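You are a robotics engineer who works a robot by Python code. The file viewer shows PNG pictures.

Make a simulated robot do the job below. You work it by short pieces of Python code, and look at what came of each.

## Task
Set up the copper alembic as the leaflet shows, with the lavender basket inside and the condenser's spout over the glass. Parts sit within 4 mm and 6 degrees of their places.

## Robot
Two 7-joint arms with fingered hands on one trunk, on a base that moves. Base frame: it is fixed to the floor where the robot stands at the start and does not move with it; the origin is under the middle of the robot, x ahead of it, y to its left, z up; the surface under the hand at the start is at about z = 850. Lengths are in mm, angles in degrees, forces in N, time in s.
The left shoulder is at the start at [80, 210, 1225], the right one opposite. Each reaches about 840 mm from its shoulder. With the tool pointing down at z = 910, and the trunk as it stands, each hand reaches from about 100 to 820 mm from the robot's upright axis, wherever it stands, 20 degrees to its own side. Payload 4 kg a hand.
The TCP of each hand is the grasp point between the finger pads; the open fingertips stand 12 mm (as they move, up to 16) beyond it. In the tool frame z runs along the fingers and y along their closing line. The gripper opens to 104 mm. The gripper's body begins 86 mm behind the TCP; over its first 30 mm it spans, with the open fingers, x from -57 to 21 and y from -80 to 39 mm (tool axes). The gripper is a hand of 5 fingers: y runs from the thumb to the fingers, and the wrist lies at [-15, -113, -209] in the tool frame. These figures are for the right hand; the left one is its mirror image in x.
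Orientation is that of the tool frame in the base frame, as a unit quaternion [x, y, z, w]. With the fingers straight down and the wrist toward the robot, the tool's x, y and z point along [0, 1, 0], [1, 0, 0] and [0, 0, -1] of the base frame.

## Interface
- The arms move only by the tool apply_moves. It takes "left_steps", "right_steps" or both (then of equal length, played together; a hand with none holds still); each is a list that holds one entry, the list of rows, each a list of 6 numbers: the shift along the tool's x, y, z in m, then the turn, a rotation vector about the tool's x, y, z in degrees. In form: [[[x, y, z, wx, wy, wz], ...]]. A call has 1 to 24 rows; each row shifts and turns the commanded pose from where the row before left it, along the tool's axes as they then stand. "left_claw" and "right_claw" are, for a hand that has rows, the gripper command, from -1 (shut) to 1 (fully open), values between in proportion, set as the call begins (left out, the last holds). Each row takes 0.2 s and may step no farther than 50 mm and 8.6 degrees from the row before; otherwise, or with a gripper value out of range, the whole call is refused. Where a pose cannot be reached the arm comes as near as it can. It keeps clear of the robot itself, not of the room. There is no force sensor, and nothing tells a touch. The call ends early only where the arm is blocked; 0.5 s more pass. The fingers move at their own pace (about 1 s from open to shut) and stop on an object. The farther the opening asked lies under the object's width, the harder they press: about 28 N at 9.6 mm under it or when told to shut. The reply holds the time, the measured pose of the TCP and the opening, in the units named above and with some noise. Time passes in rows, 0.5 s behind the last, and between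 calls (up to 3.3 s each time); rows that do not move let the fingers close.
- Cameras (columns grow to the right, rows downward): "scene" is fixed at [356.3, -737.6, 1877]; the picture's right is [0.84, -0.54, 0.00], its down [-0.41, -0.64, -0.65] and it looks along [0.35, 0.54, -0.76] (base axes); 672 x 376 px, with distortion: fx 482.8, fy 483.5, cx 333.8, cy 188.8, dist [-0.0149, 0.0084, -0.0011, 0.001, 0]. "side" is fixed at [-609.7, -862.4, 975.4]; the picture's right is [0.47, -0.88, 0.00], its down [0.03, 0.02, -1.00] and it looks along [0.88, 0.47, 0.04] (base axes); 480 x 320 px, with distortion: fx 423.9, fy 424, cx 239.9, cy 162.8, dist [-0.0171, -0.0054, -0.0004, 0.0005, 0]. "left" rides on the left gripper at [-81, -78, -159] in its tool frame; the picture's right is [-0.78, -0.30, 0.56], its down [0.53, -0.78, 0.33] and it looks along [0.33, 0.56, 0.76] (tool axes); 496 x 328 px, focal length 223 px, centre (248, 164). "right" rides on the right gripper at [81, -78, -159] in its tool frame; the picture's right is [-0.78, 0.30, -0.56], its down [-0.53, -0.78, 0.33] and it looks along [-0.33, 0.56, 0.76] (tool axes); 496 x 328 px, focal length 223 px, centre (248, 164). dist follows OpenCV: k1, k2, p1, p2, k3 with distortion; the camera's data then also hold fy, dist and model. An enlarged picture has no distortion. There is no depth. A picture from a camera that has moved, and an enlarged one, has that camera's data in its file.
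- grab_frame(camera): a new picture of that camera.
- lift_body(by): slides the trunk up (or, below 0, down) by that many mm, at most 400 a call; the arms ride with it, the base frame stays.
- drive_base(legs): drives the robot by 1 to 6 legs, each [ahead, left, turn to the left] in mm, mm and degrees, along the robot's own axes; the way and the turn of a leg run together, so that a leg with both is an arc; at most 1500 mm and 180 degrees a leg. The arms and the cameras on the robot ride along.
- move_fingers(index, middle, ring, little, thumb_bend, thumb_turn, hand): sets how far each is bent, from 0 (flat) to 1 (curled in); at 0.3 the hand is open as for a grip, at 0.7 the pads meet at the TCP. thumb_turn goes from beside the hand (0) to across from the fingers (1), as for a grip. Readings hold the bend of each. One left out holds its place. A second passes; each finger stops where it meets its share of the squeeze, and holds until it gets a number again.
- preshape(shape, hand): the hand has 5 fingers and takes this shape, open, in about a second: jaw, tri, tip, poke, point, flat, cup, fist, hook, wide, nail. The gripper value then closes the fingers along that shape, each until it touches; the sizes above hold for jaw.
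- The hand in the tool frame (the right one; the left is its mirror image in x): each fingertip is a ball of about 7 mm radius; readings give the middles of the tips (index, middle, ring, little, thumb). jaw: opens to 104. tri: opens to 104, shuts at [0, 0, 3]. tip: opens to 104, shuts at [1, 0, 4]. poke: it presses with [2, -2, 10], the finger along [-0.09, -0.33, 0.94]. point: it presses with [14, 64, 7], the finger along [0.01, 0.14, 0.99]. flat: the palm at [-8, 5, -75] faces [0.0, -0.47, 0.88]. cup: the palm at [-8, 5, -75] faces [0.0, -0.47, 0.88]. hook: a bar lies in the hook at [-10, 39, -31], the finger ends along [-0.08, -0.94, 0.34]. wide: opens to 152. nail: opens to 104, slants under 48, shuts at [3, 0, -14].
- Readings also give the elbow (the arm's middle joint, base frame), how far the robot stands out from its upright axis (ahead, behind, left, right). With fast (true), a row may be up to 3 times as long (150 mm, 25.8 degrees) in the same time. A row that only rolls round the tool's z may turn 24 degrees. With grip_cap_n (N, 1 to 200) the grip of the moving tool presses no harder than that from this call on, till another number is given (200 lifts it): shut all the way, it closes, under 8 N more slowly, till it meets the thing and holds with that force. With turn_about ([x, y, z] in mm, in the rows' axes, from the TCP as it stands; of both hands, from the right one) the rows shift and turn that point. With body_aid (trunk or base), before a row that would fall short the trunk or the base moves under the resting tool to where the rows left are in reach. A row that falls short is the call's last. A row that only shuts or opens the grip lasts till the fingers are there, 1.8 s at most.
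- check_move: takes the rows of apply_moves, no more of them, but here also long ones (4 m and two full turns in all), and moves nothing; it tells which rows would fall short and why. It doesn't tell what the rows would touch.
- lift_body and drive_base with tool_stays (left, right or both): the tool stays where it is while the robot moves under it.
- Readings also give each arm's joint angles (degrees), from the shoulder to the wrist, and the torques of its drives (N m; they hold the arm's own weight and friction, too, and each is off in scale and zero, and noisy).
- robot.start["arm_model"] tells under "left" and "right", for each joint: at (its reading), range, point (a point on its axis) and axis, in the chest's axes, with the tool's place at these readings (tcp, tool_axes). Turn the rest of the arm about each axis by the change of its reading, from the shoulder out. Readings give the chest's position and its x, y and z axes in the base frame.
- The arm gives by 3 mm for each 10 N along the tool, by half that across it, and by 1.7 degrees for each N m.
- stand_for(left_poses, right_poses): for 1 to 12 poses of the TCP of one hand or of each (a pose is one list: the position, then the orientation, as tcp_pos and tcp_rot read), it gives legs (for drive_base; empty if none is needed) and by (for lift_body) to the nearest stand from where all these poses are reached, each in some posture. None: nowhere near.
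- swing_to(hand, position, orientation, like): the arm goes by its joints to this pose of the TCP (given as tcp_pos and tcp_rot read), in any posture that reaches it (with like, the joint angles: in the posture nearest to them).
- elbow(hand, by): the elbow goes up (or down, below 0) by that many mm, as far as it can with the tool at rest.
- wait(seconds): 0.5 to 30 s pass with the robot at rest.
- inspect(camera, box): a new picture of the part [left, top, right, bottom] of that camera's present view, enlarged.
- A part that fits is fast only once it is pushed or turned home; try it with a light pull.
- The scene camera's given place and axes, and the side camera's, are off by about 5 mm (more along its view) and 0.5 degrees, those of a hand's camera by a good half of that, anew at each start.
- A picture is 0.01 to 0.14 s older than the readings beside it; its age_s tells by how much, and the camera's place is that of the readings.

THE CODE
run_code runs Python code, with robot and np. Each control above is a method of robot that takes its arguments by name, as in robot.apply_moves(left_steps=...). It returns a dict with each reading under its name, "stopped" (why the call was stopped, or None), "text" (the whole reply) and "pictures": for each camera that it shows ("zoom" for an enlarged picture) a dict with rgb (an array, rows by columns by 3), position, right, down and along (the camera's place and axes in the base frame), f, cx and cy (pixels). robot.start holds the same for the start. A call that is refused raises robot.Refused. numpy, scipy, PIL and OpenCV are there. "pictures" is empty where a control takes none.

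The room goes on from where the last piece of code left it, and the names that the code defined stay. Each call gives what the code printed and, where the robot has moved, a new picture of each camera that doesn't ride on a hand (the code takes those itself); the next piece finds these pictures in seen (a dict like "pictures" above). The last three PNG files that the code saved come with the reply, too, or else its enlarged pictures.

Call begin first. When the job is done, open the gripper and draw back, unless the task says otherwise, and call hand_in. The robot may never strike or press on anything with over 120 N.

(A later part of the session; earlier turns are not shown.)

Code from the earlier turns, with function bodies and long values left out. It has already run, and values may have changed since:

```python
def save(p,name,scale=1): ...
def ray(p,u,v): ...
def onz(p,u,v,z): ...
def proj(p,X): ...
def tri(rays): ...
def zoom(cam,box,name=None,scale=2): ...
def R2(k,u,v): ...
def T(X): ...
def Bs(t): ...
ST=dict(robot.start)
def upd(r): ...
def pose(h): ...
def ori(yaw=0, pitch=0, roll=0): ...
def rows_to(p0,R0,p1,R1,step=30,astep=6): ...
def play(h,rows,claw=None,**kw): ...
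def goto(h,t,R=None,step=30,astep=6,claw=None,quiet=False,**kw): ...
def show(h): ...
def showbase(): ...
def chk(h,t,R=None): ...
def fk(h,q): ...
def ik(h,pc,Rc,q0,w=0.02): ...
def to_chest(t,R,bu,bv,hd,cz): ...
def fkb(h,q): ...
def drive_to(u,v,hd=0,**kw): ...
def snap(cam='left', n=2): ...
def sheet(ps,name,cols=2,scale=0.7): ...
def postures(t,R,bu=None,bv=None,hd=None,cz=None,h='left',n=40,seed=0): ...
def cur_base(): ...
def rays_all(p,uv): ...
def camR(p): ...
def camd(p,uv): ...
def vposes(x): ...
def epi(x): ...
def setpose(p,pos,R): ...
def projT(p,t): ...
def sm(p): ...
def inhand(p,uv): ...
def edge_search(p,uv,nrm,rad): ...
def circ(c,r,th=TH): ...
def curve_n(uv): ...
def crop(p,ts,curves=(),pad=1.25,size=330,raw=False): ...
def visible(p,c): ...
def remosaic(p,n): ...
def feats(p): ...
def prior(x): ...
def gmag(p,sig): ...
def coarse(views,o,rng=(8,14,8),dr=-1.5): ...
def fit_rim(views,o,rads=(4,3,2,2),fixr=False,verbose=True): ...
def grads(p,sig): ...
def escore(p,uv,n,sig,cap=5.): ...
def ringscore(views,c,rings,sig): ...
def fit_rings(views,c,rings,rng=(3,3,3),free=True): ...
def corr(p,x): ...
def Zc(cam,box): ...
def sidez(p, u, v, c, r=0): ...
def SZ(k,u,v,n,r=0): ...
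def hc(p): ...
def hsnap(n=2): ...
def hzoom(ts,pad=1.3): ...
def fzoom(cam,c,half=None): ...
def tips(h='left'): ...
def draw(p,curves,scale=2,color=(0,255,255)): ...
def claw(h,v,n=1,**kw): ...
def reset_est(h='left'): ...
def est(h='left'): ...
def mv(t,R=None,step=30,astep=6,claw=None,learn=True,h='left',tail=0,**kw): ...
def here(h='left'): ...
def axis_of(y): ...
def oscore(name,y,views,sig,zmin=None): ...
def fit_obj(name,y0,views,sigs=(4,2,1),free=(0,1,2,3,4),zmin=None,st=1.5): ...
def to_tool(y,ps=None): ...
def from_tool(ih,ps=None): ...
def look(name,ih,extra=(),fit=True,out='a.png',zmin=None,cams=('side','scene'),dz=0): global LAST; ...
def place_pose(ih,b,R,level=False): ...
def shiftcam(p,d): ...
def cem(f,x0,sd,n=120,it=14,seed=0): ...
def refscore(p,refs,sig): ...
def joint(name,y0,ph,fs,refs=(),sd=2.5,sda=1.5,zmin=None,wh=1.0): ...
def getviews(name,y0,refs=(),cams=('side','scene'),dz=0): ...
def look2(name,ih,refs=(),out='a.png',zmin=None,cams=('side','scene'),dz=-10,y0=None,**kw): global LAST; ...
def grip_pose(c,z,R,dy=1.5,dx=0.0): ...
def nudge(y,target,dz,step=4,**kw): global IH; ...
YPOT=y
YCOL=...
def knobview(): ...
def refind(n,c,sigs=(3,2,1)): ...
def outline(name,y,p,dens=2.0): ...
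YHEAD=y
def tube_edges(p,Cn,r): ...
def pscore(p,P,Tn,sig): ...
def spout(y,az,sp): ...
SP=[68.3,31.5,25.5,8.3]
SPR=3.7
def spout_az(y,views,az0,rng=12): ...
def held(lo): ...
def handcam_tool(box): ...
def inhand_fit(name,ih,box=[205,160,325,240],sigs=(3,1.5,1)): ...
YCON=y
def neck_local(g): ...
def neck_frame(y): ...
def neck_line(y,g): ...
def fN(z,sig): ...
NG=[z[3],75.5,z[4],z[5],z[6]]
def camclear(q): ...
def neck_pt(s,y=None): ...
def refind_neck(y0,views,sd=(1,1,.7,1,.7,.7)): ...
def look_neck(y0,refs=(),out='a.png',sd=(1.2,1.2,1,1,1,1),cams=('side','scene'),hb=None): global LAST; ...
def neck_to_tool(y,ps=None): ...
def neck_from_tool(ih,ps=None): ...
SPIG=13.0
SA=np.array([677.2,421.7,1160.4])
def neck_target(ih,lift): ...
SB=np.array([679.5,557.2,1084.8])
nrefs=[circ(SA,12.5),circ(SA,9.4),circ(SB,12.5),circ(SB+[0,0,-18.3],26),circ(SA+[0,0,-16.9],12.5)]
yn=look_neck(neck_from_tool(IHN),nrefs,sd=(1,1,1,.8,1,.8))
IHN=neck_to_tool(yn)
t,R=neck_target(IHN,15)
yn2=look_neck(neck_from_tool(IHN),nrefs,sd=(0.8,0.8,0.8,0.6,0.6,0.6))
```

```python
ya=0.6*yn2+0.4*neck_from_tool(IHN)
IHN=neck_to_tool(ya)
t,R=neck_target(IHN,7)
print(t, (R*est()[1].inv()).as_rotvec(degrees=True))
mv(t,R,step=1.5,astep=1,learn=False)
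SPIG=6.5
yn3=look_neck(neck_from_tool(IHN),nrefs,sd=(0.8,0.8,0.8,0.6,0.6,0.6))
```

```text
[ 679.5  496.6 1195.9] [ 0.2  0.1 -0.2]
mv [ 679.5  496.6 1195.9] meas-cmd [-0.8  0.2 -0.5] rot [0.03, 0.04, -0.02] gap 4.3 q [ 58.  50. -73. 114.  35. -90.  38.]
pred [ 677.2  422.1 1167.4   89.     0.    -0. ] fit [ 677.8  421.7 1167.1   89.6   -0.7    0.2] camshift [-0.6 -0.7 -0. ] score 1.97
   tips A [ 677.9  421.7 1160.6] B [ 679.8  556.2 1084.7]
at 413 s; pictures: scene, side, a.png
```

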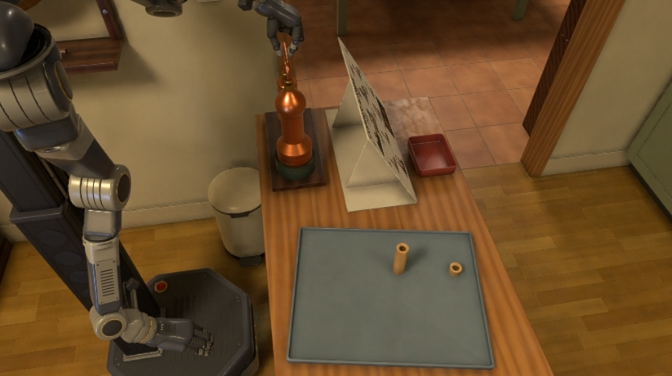

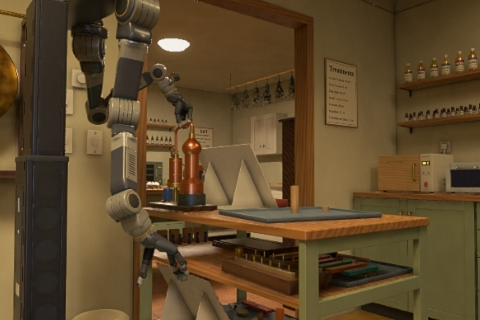

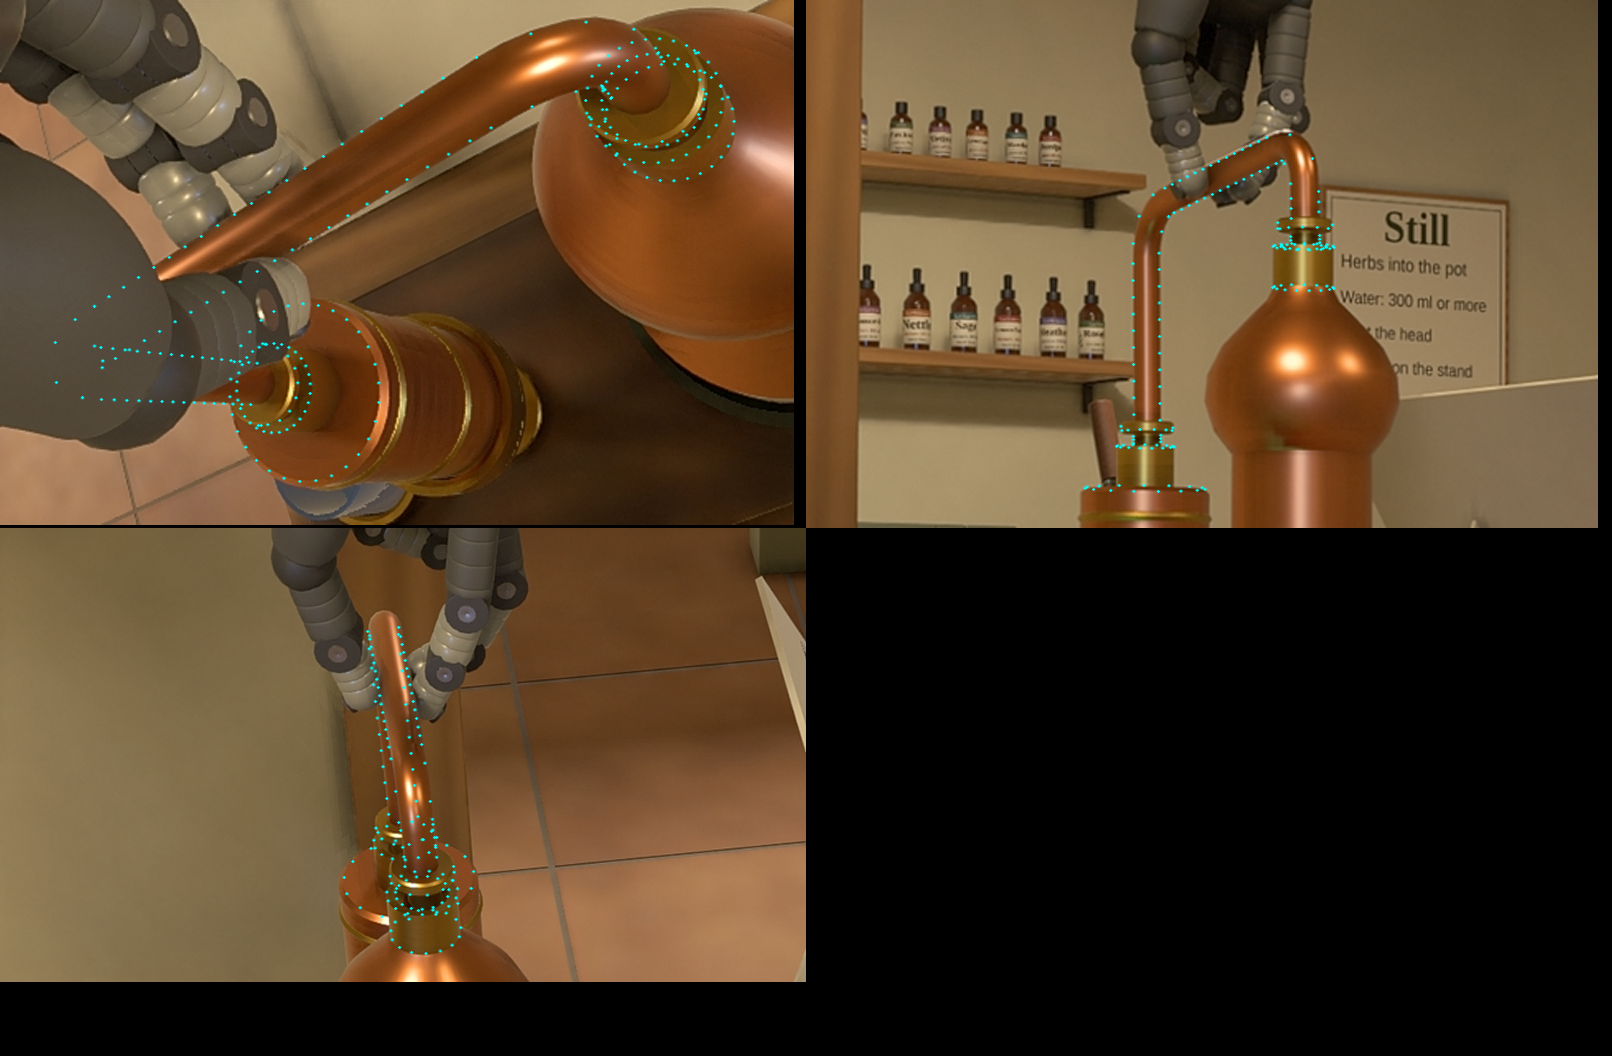

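```python
t,R=neck_target(IHN,-0.5)
mv(t,R,step=1.5,astep=1,learn=False)
SPIG=0
yn4=look_neck(neck_from_tool(IHN),nrefs,sd=(0.8,0.8,0.8,0.6,0.6,0.6))
za=fzoom('side',SA,14); zb=fzoom('side',SB,14)
sheet([draw(za,[],1.6),draw(zb,[],1.6)],'b.png',2,1)
```

```text
mv [ 679.5  496.6 1188.4] meas-cmd [-0.3  0.1  1.6] rot [0.03, 0.04, 0.08] gap 3.3 q [ 59.  49. -74. 114.  34. -89.  37.]
pred [ 677.2  422.1 1159.9   89.     0.    -0. ] fit [ 675.8  420.9 1159.7   88.6   -0.1   -0.5] camshift [1.1 0.4 0.3] score 1.89
   tips A [ 675.8  420.9 1159.7] B [ 679.4  556.2 1085.4]
at 414 s; pictures: scene, side, a.png, b.png
```

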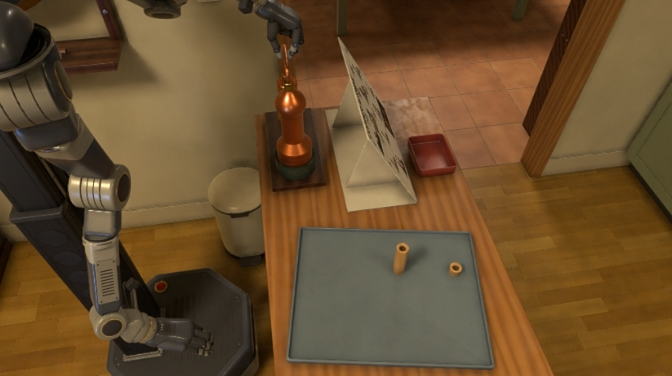

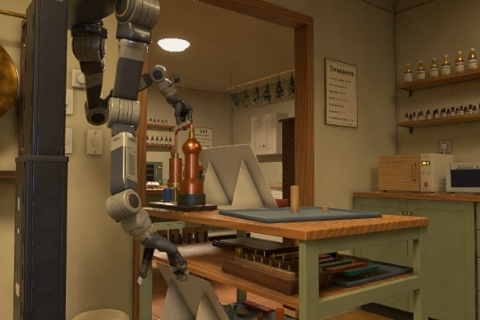

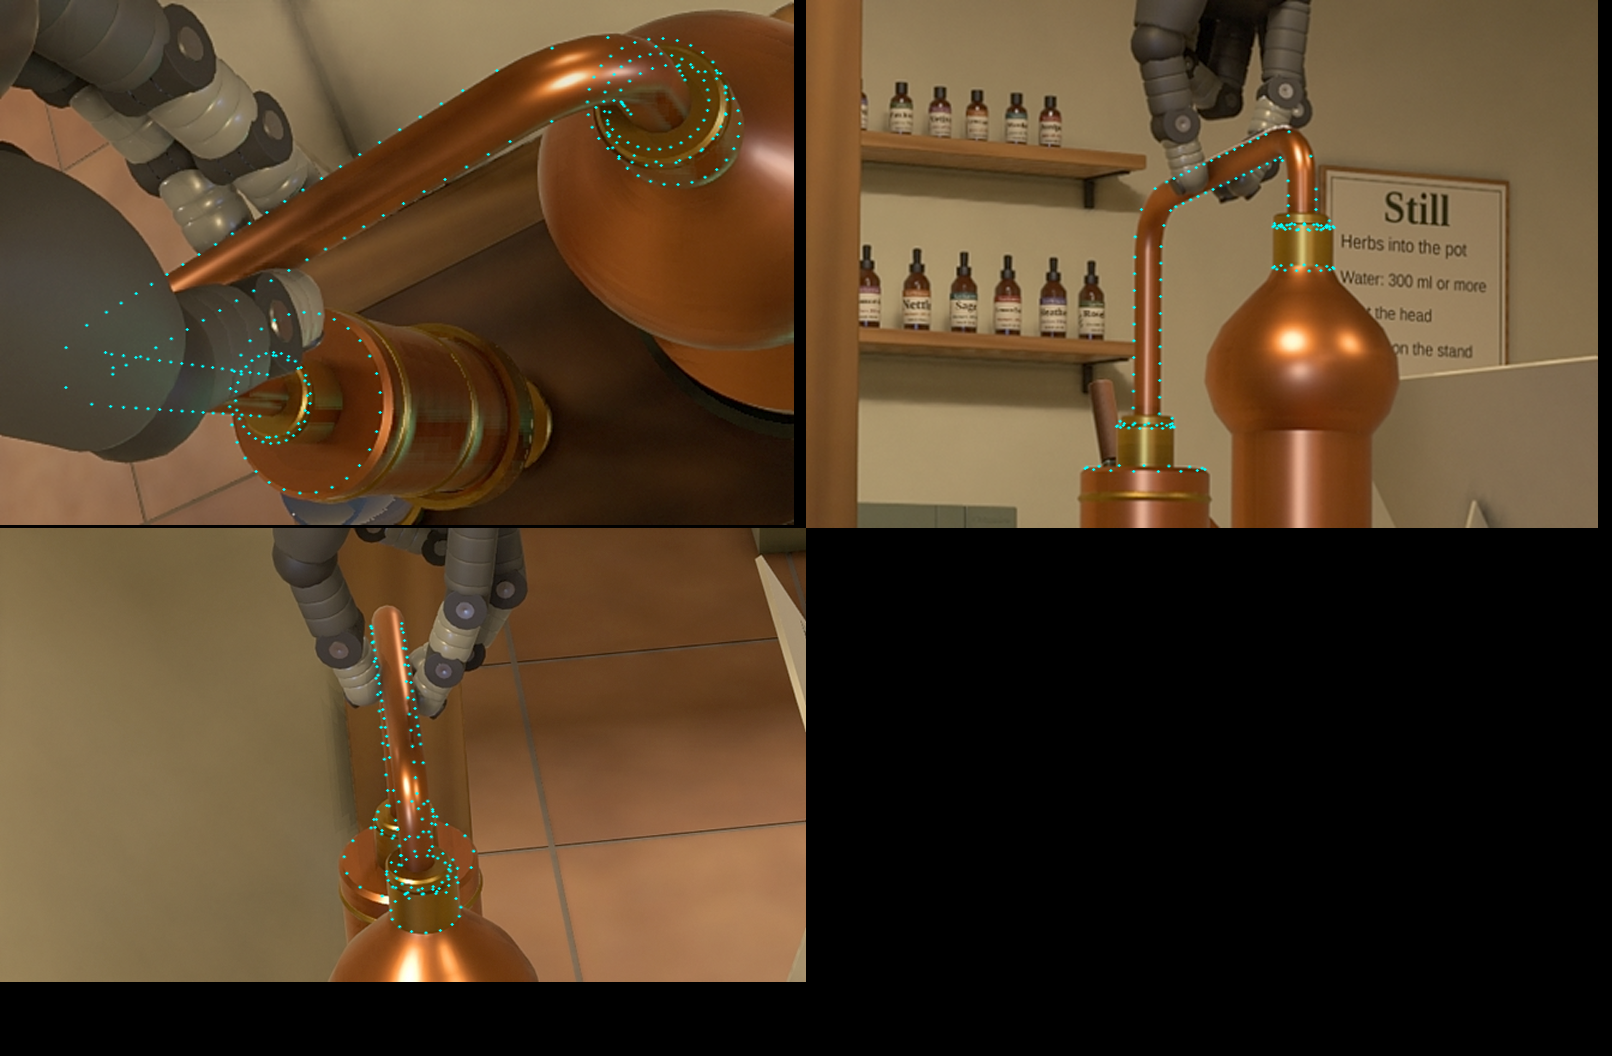

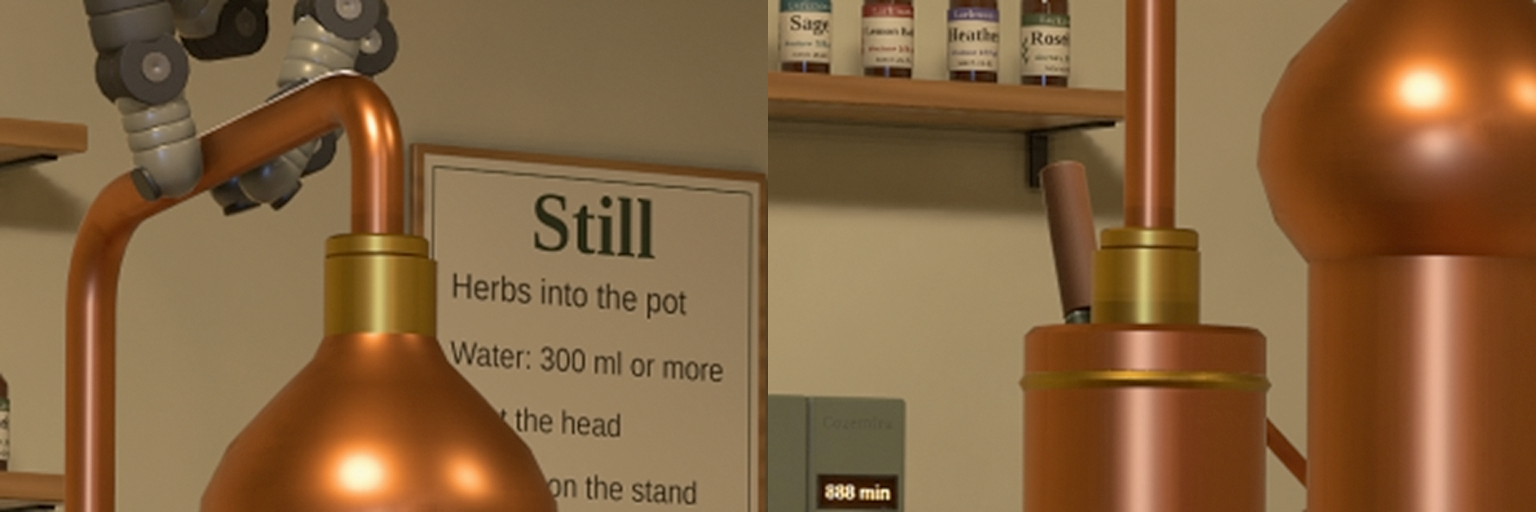

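```python
claw('left',-0.65,2)
claw('left',-0.25,3)
c=(SA+SB)/2; c[2]=1180
za=fzoom('side',c,28); zb=fzoom('scene',c,34)
sheet([draw(za,[],1.6),draw(zb,[],1.2)],'b.png',2,1)
print(here())
```

```text
gap 20.1 tips [[-9.5, 16.9, 4.4], [8.5, 16.5, 3.8], [-0.5, -17.1, 3.7]]
gap 39.1 tips [[-8.3, 27.2, 3.8], [7.4, 27.2, 4.5], [-0.3, -27.4, 2.7]]
[ 679.5  496.6 1188.4]
at 417 s; pictures: scene, side, b.png
```

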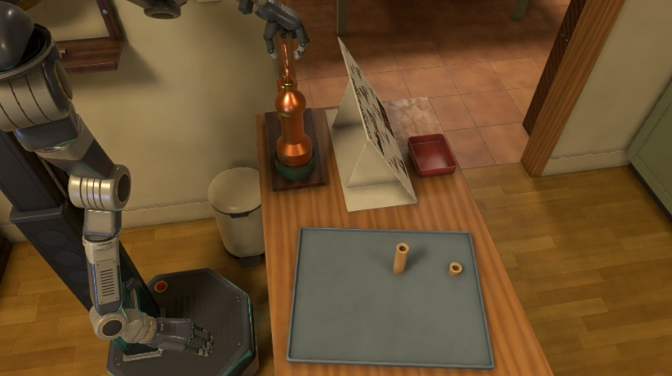

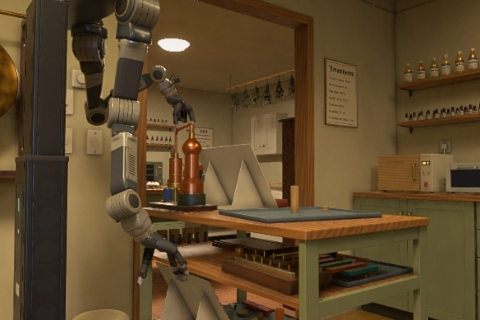

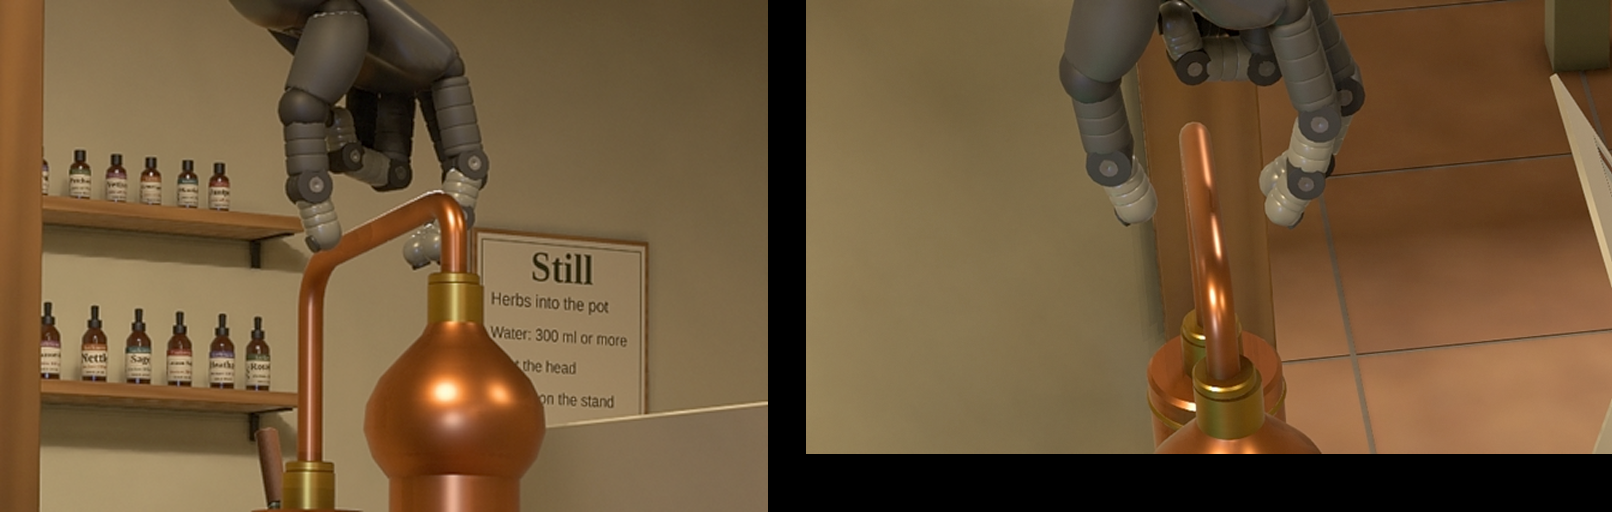

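```python
mv([679.5,496.6,1215],step=8)
mv([679.5,496.6,1280],step=20)
print(robot.check_move(left_steps=[rows_to(*est(),Bs([560,496.6,1280]),est()[1],30,6)])['text'][:600])
```

```text
mv [ 679.5  496.6 1215. ] meas-cmd [0.4 0.2 1.2] rot [0.03, 0.04, -0.02] gap 39.1 q [ 56.  53. -70. 115.  38. -92.  39.]
mv [ 679.5  496.6 1280. ] meas-cmd [ 0.3  0.3 -1.5] rot [0.02, 0.03, -0.01] gap 39.1 q [  51.   63.  -60.  115.   47. -101.   42.]
every row is in reach
left fingertips at the last pose, as now bent (base frame): [[734.0, 206.0, 1275.0], [741.0, 221.0, 1274.0], [719.0, 251.0, 1334.0], [723.0, 263.0, 1341.0], [688.0, 235.0, 1278.0]]
at 419 s; pictures: scene, side
```

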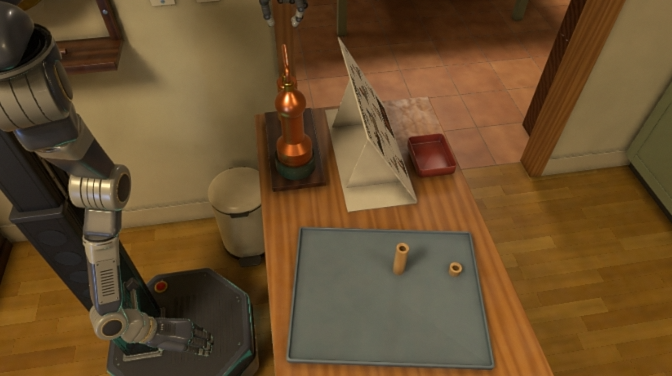

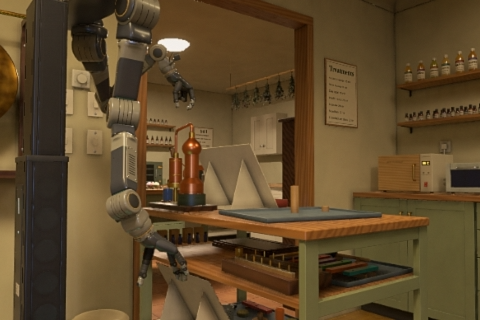

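```python
print([k for k in ST.keys()])
print('elbow',T(ST['left_elbow']))
mv([620,496.6,1280],step=20)
print('elbow',T(ST['left_elbow']))
mv([570,496.6,1280],step=20)
print('elbow',T(ST['left_elbow']))
p=hsnap(); save(p,'h.png',2)
c=np.array([678,520,1040.])
za=fzoom('side',c,56); zb=fzoom('scene',c,95)
sheet([draw(za,[],1.7),draw(zb,[],1.3)],'b.png',2,1)
```

```text
['stopped', 'text', 't', 'left_tcp_pos', 'left_tcp_rot', 'left_finger_gap', 'left_shape', 'left_bend', 'left_fingertips', 'left_joint angles', 'left_joint torques', 'left_elbow', 'right_tcp_pos', 'right_tcp_rot', 'right_finger_gap', 'right_shape', 'right_bend', 'right_fingertips', 'right_joint angles', 'right_joint torques', 'right_elbow', 'trunk travel left (down, up)', 'robot x, y, heading', 'stands out', 'chest position', 'chest axes', 'pictures', 'arm_model', "right joints allow a turn about the tool's z of", "left joints allow a turn about the tool's z of"]
elbow [ 437.2  714.4 1310.9]
mv [ 620.   496.6 1280. ] meas-cmd [-0.1 -0.6 -0.5] rot [0.05, -0.14, -0.01] gap 39.0 q [  60.   65.  -65.  127.   54. -102.   49.]
elbow [ 405.7  740.6 1323.6]
mv [ 570.   496.6 1280. ] meas-cmd [ 0.9 -0.1 -0.7] rot [-0.22, -0.07, -0.0] gap 39.0 q [  68.   71.  -68.  137.   60. -100.   57.]
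elbow [ 376.9  766.9 1343.4]
at 421 s; pictures: scene, side, h.png, b.png
```

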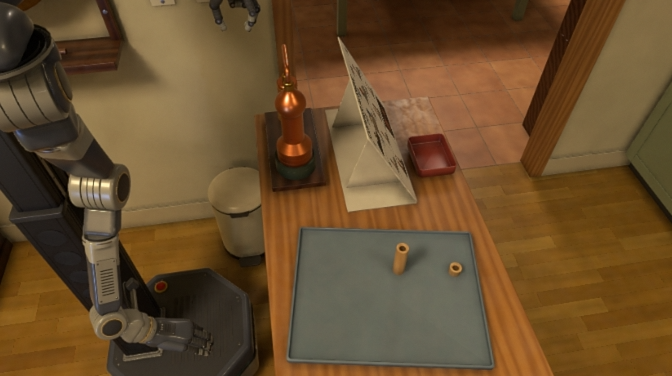

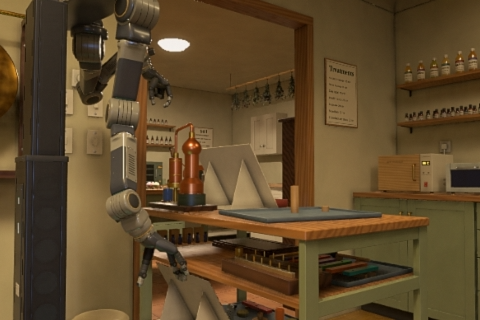

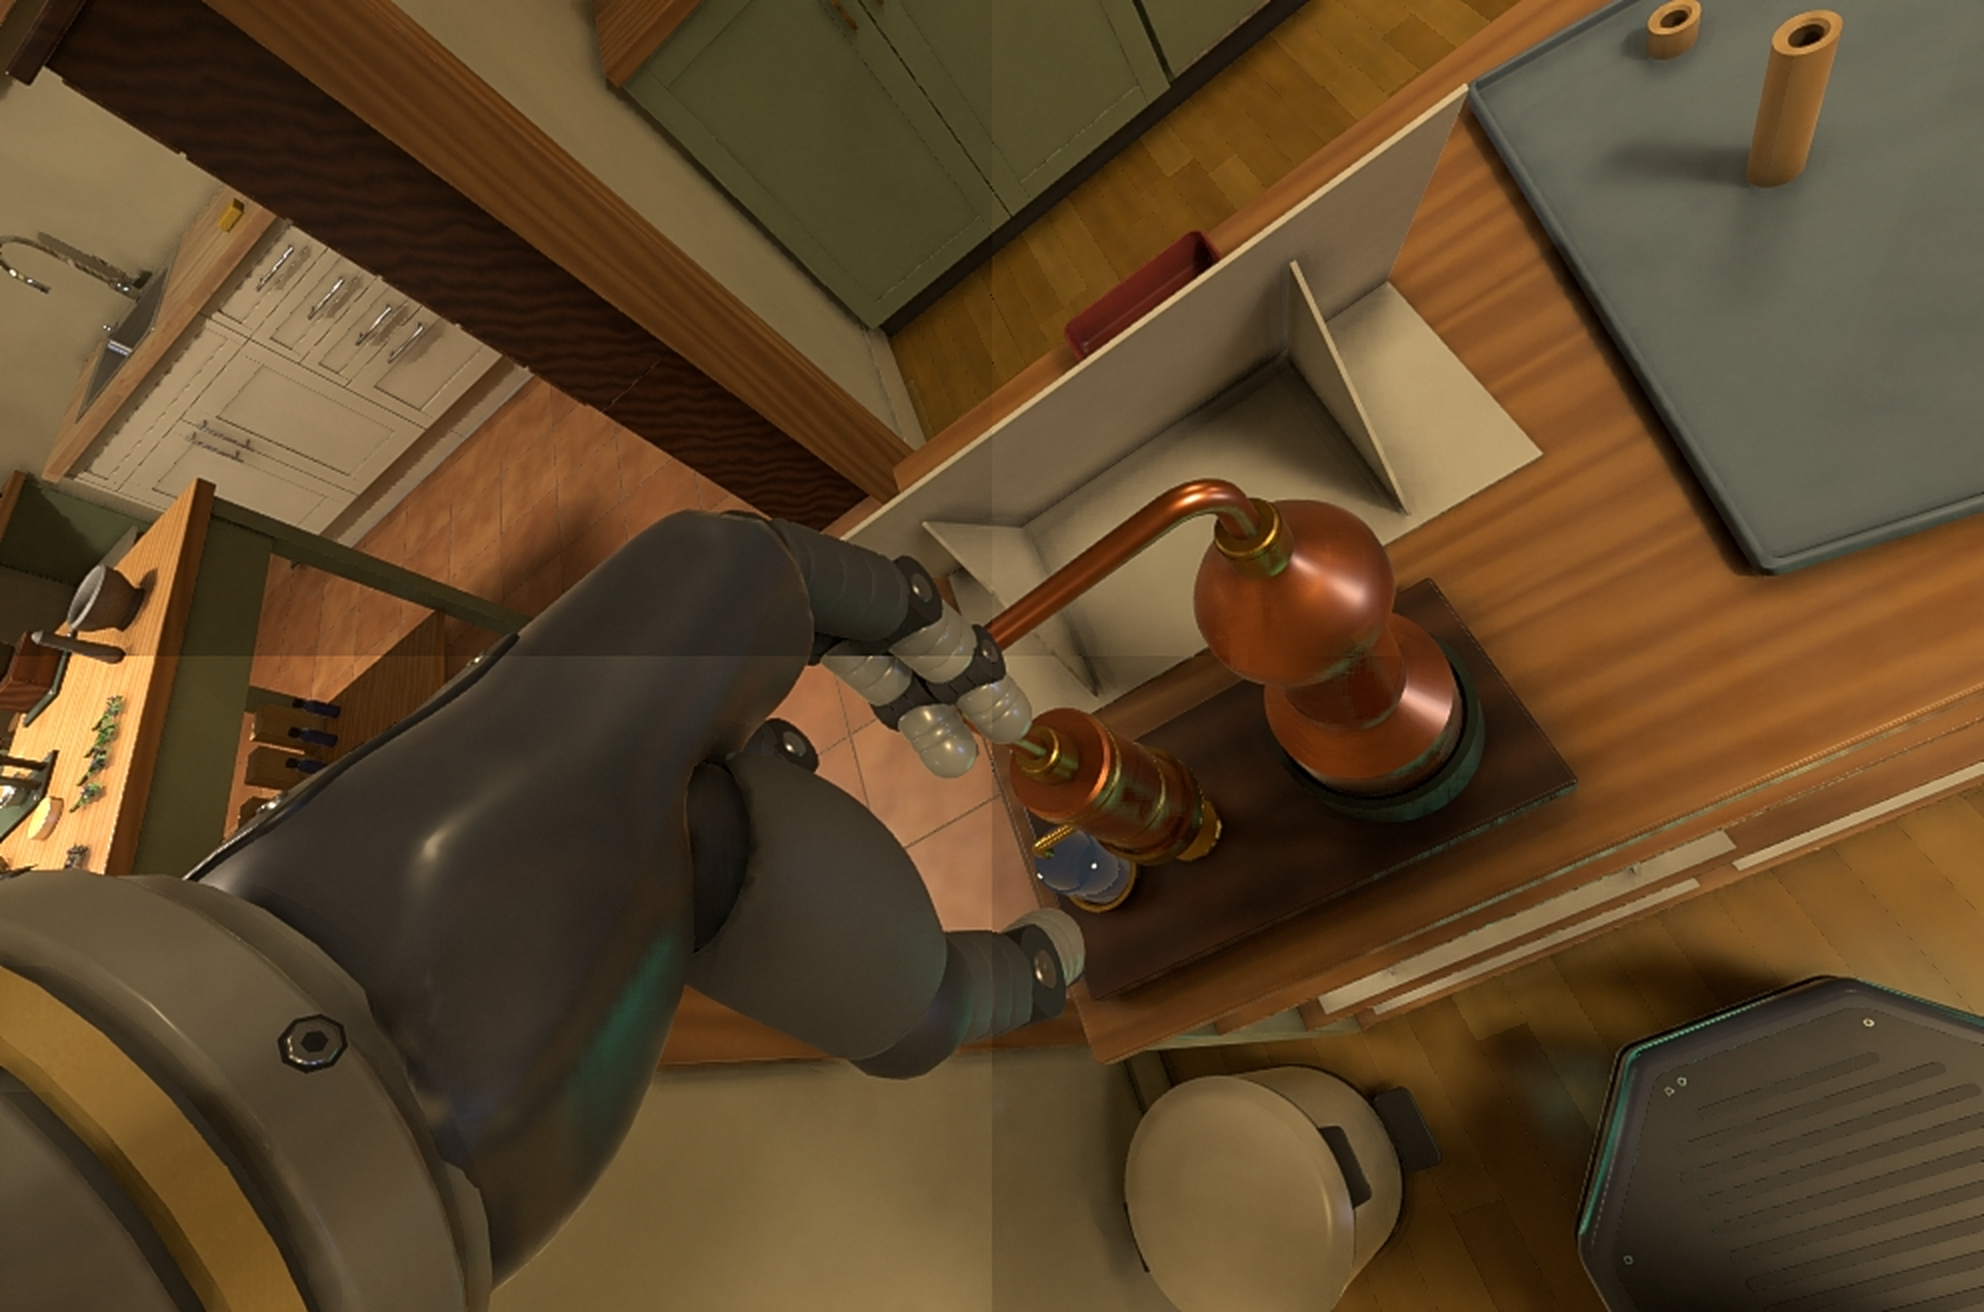

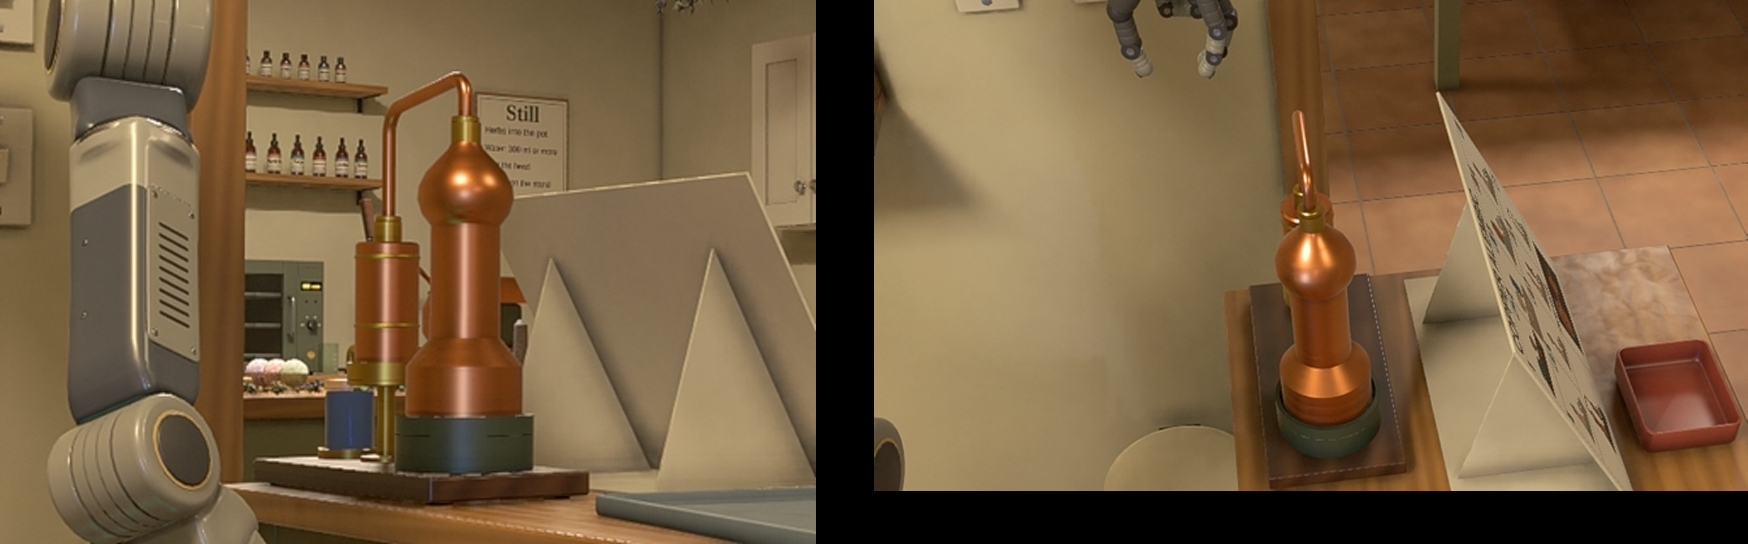

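```python
claw('left',1.0,3)
print(YPOT,YCOL,YHEAD,YCON)
```

```text
gap 97.6 tips [[-8.9, 56.6, 3.8], [8.4, 58.9, 4.7], [0.1, -59.2, 1.6]]
[676.6 421.9 905.   -0.    0.1] [676.7 420.6 987.4  -0.1  -0. ] [ 676.9  421.9 1061.6    0.2   -0.2] [679.5 557.6 946.9  -0.1  -0.3]
at 427 s; pictures: scene, side
```

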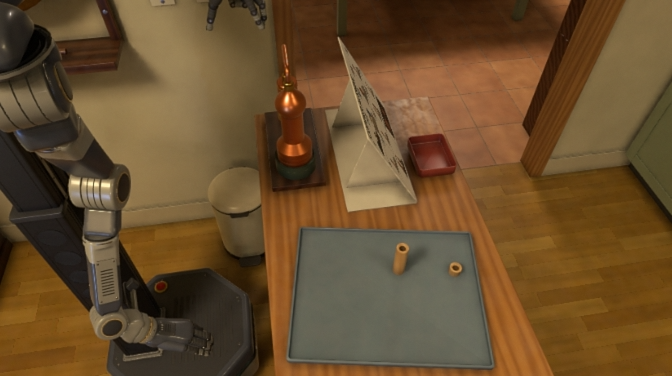

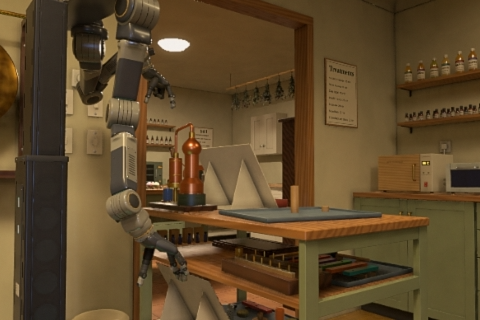

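```python
upd(robot.wait(seconds=3))
ps=fzoom('side',[679,590,950],20); print('spout az',spout_az(YCON,[ps],89))
gl=circ(np.array([679,624.5,925.]),18) if False else None
ph=hzoom(np.array([[640,540,880],[720,540,880],[640,660,880],[720,660,880],[679,557,1090.],[679,630,980.]]),1.1)
print('spout az hand',spout_az(YCON,[ph],89))
p1=fzoom('side',[677,422,1040],40); p2=fzoom('scene',[677,450,1040],56); p3=fzoom('side',[679,557,1020],28)
for nm,y in (('pot',YPOT),('head',YHEAD)):
    print(nm,y,fit_obj(nm,y,[p1,p2],sigs=(1.5,1)))
sheet([draw(ph,[spout(YCON,89.4,SP)],1.6),draw(ps,[spout(YCON,89.4,SP)],1.65),
       draw(p1,[outline(n,y,p1,4)[0][::2] for n,y in (('pot',YPOT),('col',YCOL),('head',YHEAD))],1.65),
       draw(p3,[outline('cond',YCON,p3,4)[0][::2]],1.65)],'a.png',2,1)
```

```text
spout az (np.float64(96.0), np.float64(0.41))
spout az hand (np.float64(88.0), np.float64(0.57))
pot [676.6 421.9 905.   -0.    0.1] (array([676.7, 423. , 904.1,   0. ,   0.3]), np.float64(0.435))
head [ 676.9  421.9 1061.6    0.2   -0.2] (array([ 677.3,  420.3, 1061.4,    0.1,    2. ]), np.float64(0.571))
at 433 s; pictures: scene, side, a.png
```

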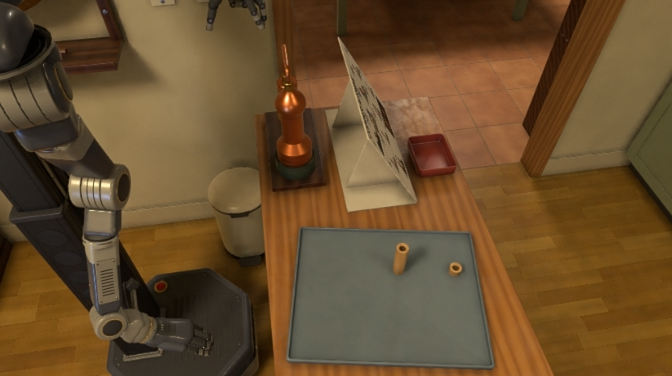

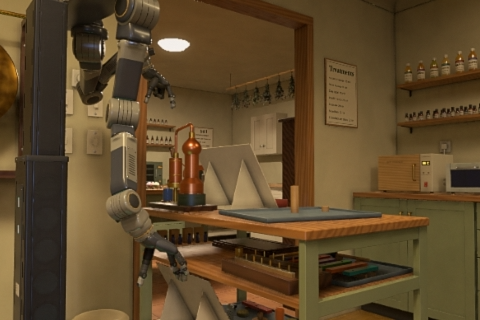

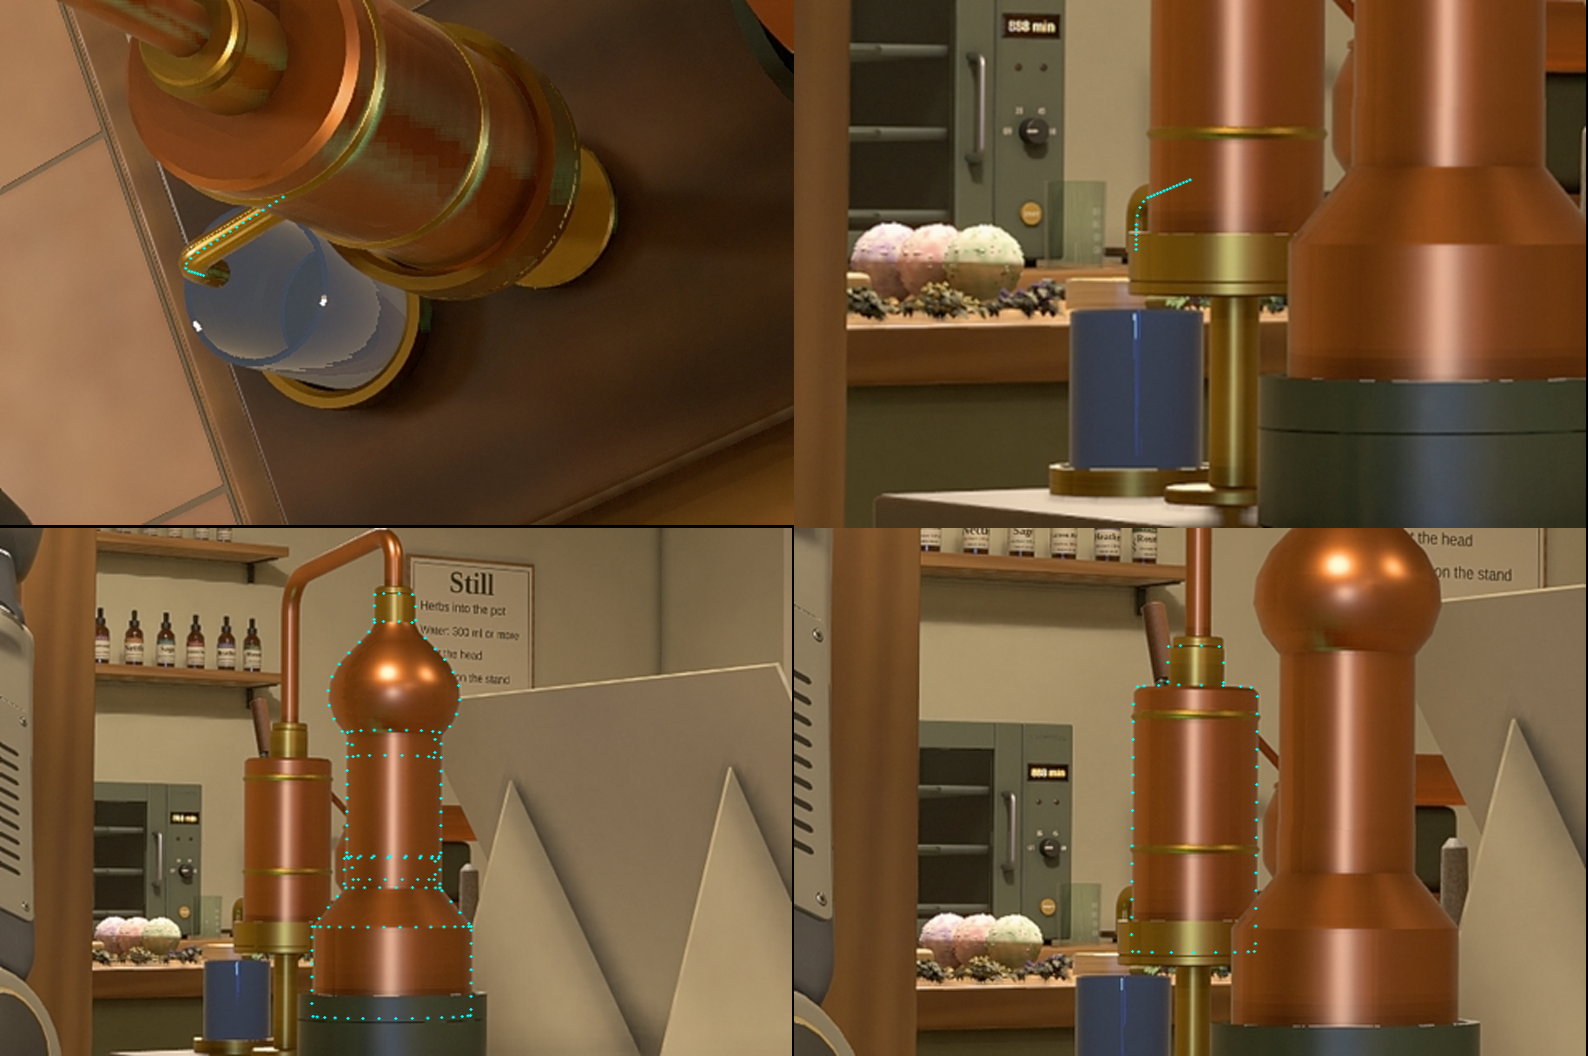

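```python
tip=spout(YCON,89.4,SP)[-1]; print(tip)
ps=fzoom('side',tip+[0,0,0],14)
ph=hzoom(np.vstack([spout(YCON,89.4,SP),circ(np.array([679,624.5,925.]),24) if False else [[655,624.5,925],[703,624.5,925],[679,650,925],[679,600,925]]]),1.2)
ims=[]
for a in (89.4,96):
    im=draw(ps,[tube_edges(ps,spout(YCON,a,SP),SPR)[0][::3]],4.0)
    ims.append(im)
print(type(ims[0]))
from PIL import Image
def crop(im,c,w,h):
    im=im if isinstance(im,Image.Image) else Image.fromarray(np.asarray(im))
    W,H=im.size; return im.crop((W//2-w,H//2-h,W//2+w,H//2+h))
out=Image.new('RGB',(1600,1060))
for k,im in enumerate(ims): out.paste(crop(im,None,395,260),(800*k,0))
for k,a in enumerate((89.4,96)):
    im=draw(ph,[tube_edges(ph,spout(YCON,a,SP),SPR)[0][::2]],1.6); im=im if isinstance(im,Image.Image) else Image.fromarray(np.asarray(im)); out.paste(im,(800*k,530))
out.save('a.png')
A=np.arange(80,100.1,1)
print([(a,round(pscore(ps,*tube_edges(ps,spout(YCON,a,SP),SPR),1.2),2)) for a in A])
```

```text
[680.2 625.8 955.6]
<class 'numpy.ndarray'>
[(np.float64(80.0), np.float64(0.15)), (np.float64(81.0), np.float64(0.16)), (np.float64(82.0), np.float64(0.17)), (np.float64(83.0), np.float64(0.19)), (np.float64(84.0), np.float64(0.2)), (np.float64(85.0), np.float64(0.22)), (np.float64(86.0), np.float64(0.22)), (np.float64(87.0), np.float64(0.23)), (np.float64(88.0), np.float64(0.23)), (np.float64(89.0), np.float64(0.34)), (np.float64(90.0), np.float64(0.35)), (np.float64(91.0), np.float64(0.29)), (np.float64(92.0), np.float64(0.25)), (np.float64(93.0), np.float64(0.24)), (np.float64(94.0), np.float64(0.25)), (np.float64(95.0), np.float64(0.26)), (np.float64(96.0), np.float64(0.36)), (np.float64(97.0), np.float64(0.33)), (np.float64(98.0), np.float64(0.26)), (np.float64(99.0), np.float64(0.2)),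 (np.float64(100.0), np.float64(0.2))]
at 435 s; pictures: a.png
```

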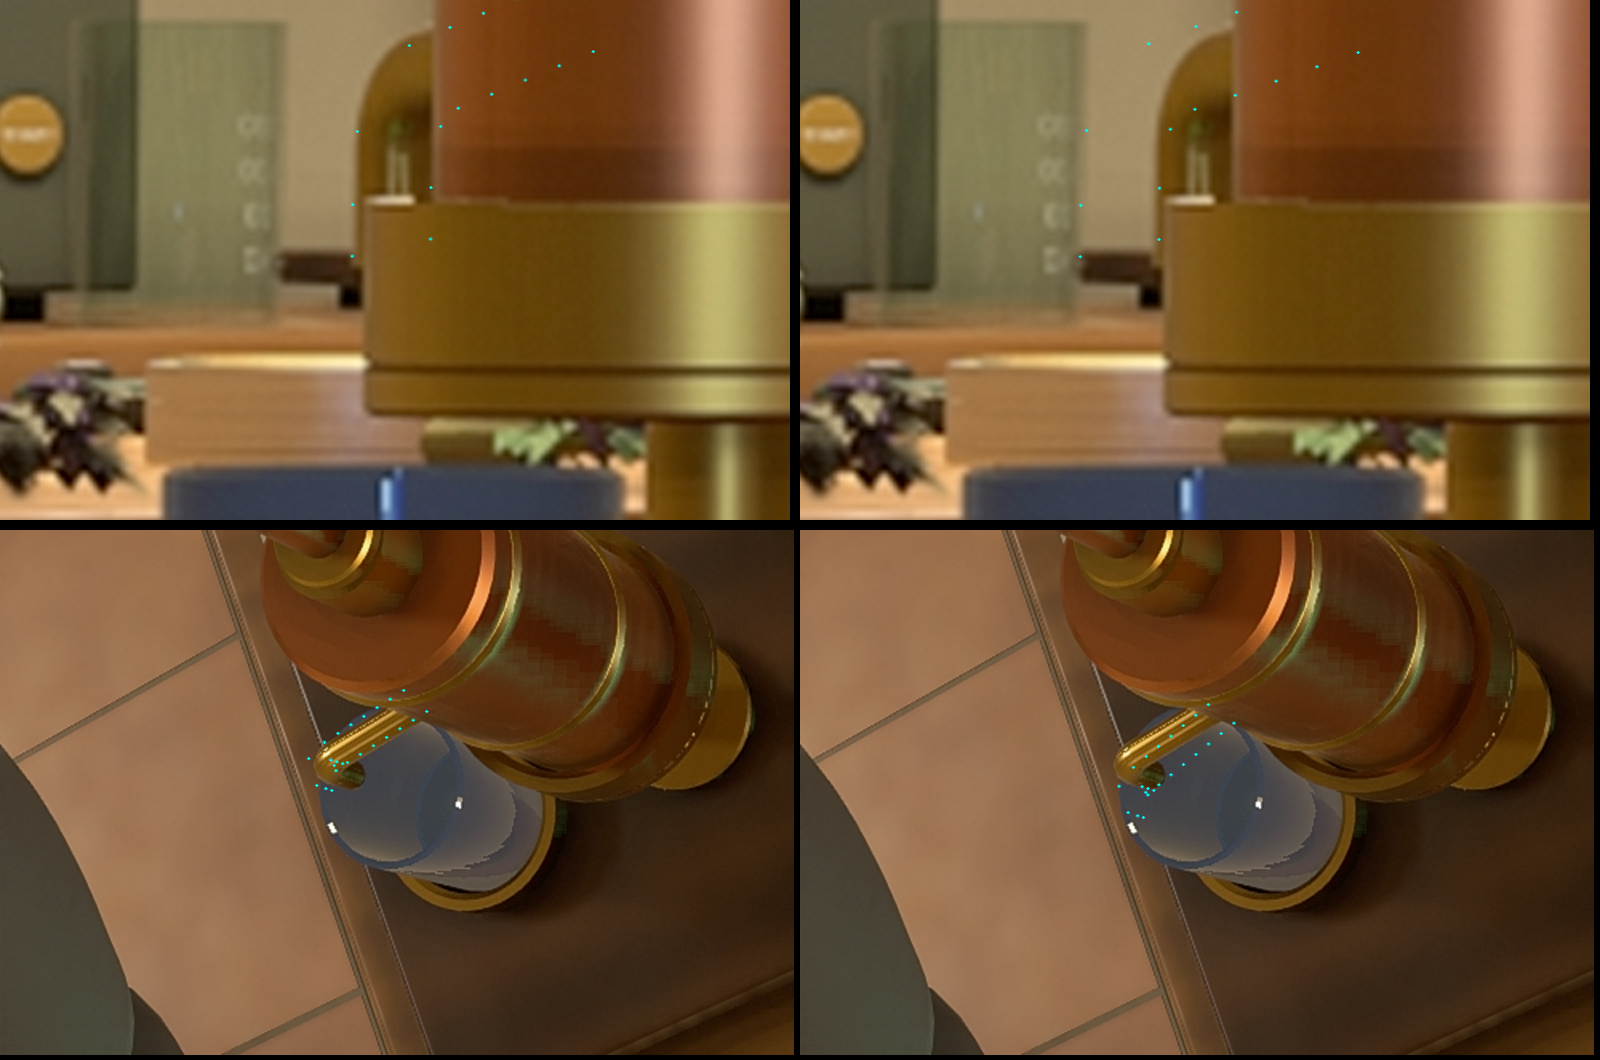

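```python
r=upd(robot.drive_base(legs=[[-120,-110,0]])); print(r['stopped']); reset_est('left'); print(here())
upd(robot.wait(seconds=3))
c=np.array([678,520,1040.])
za=fzoom('side',c,52); zb=fzoom('scene',c,85)
sheet([draw(za,[outline(n,y,za,4)[0][::3] for n,y in (('pot',YPOT),('col',YCOL),('head',YHEAD),('cond',YCON))],1.7),draw(zb,[],1.3)],'b.png',2,1)
p=hsnap(); save(p,'h.png',1.5)
```

```text
None
[ 456.7  386.8 1277.9]
at 444 s; pictures: scene, side, b.png, h.png
```

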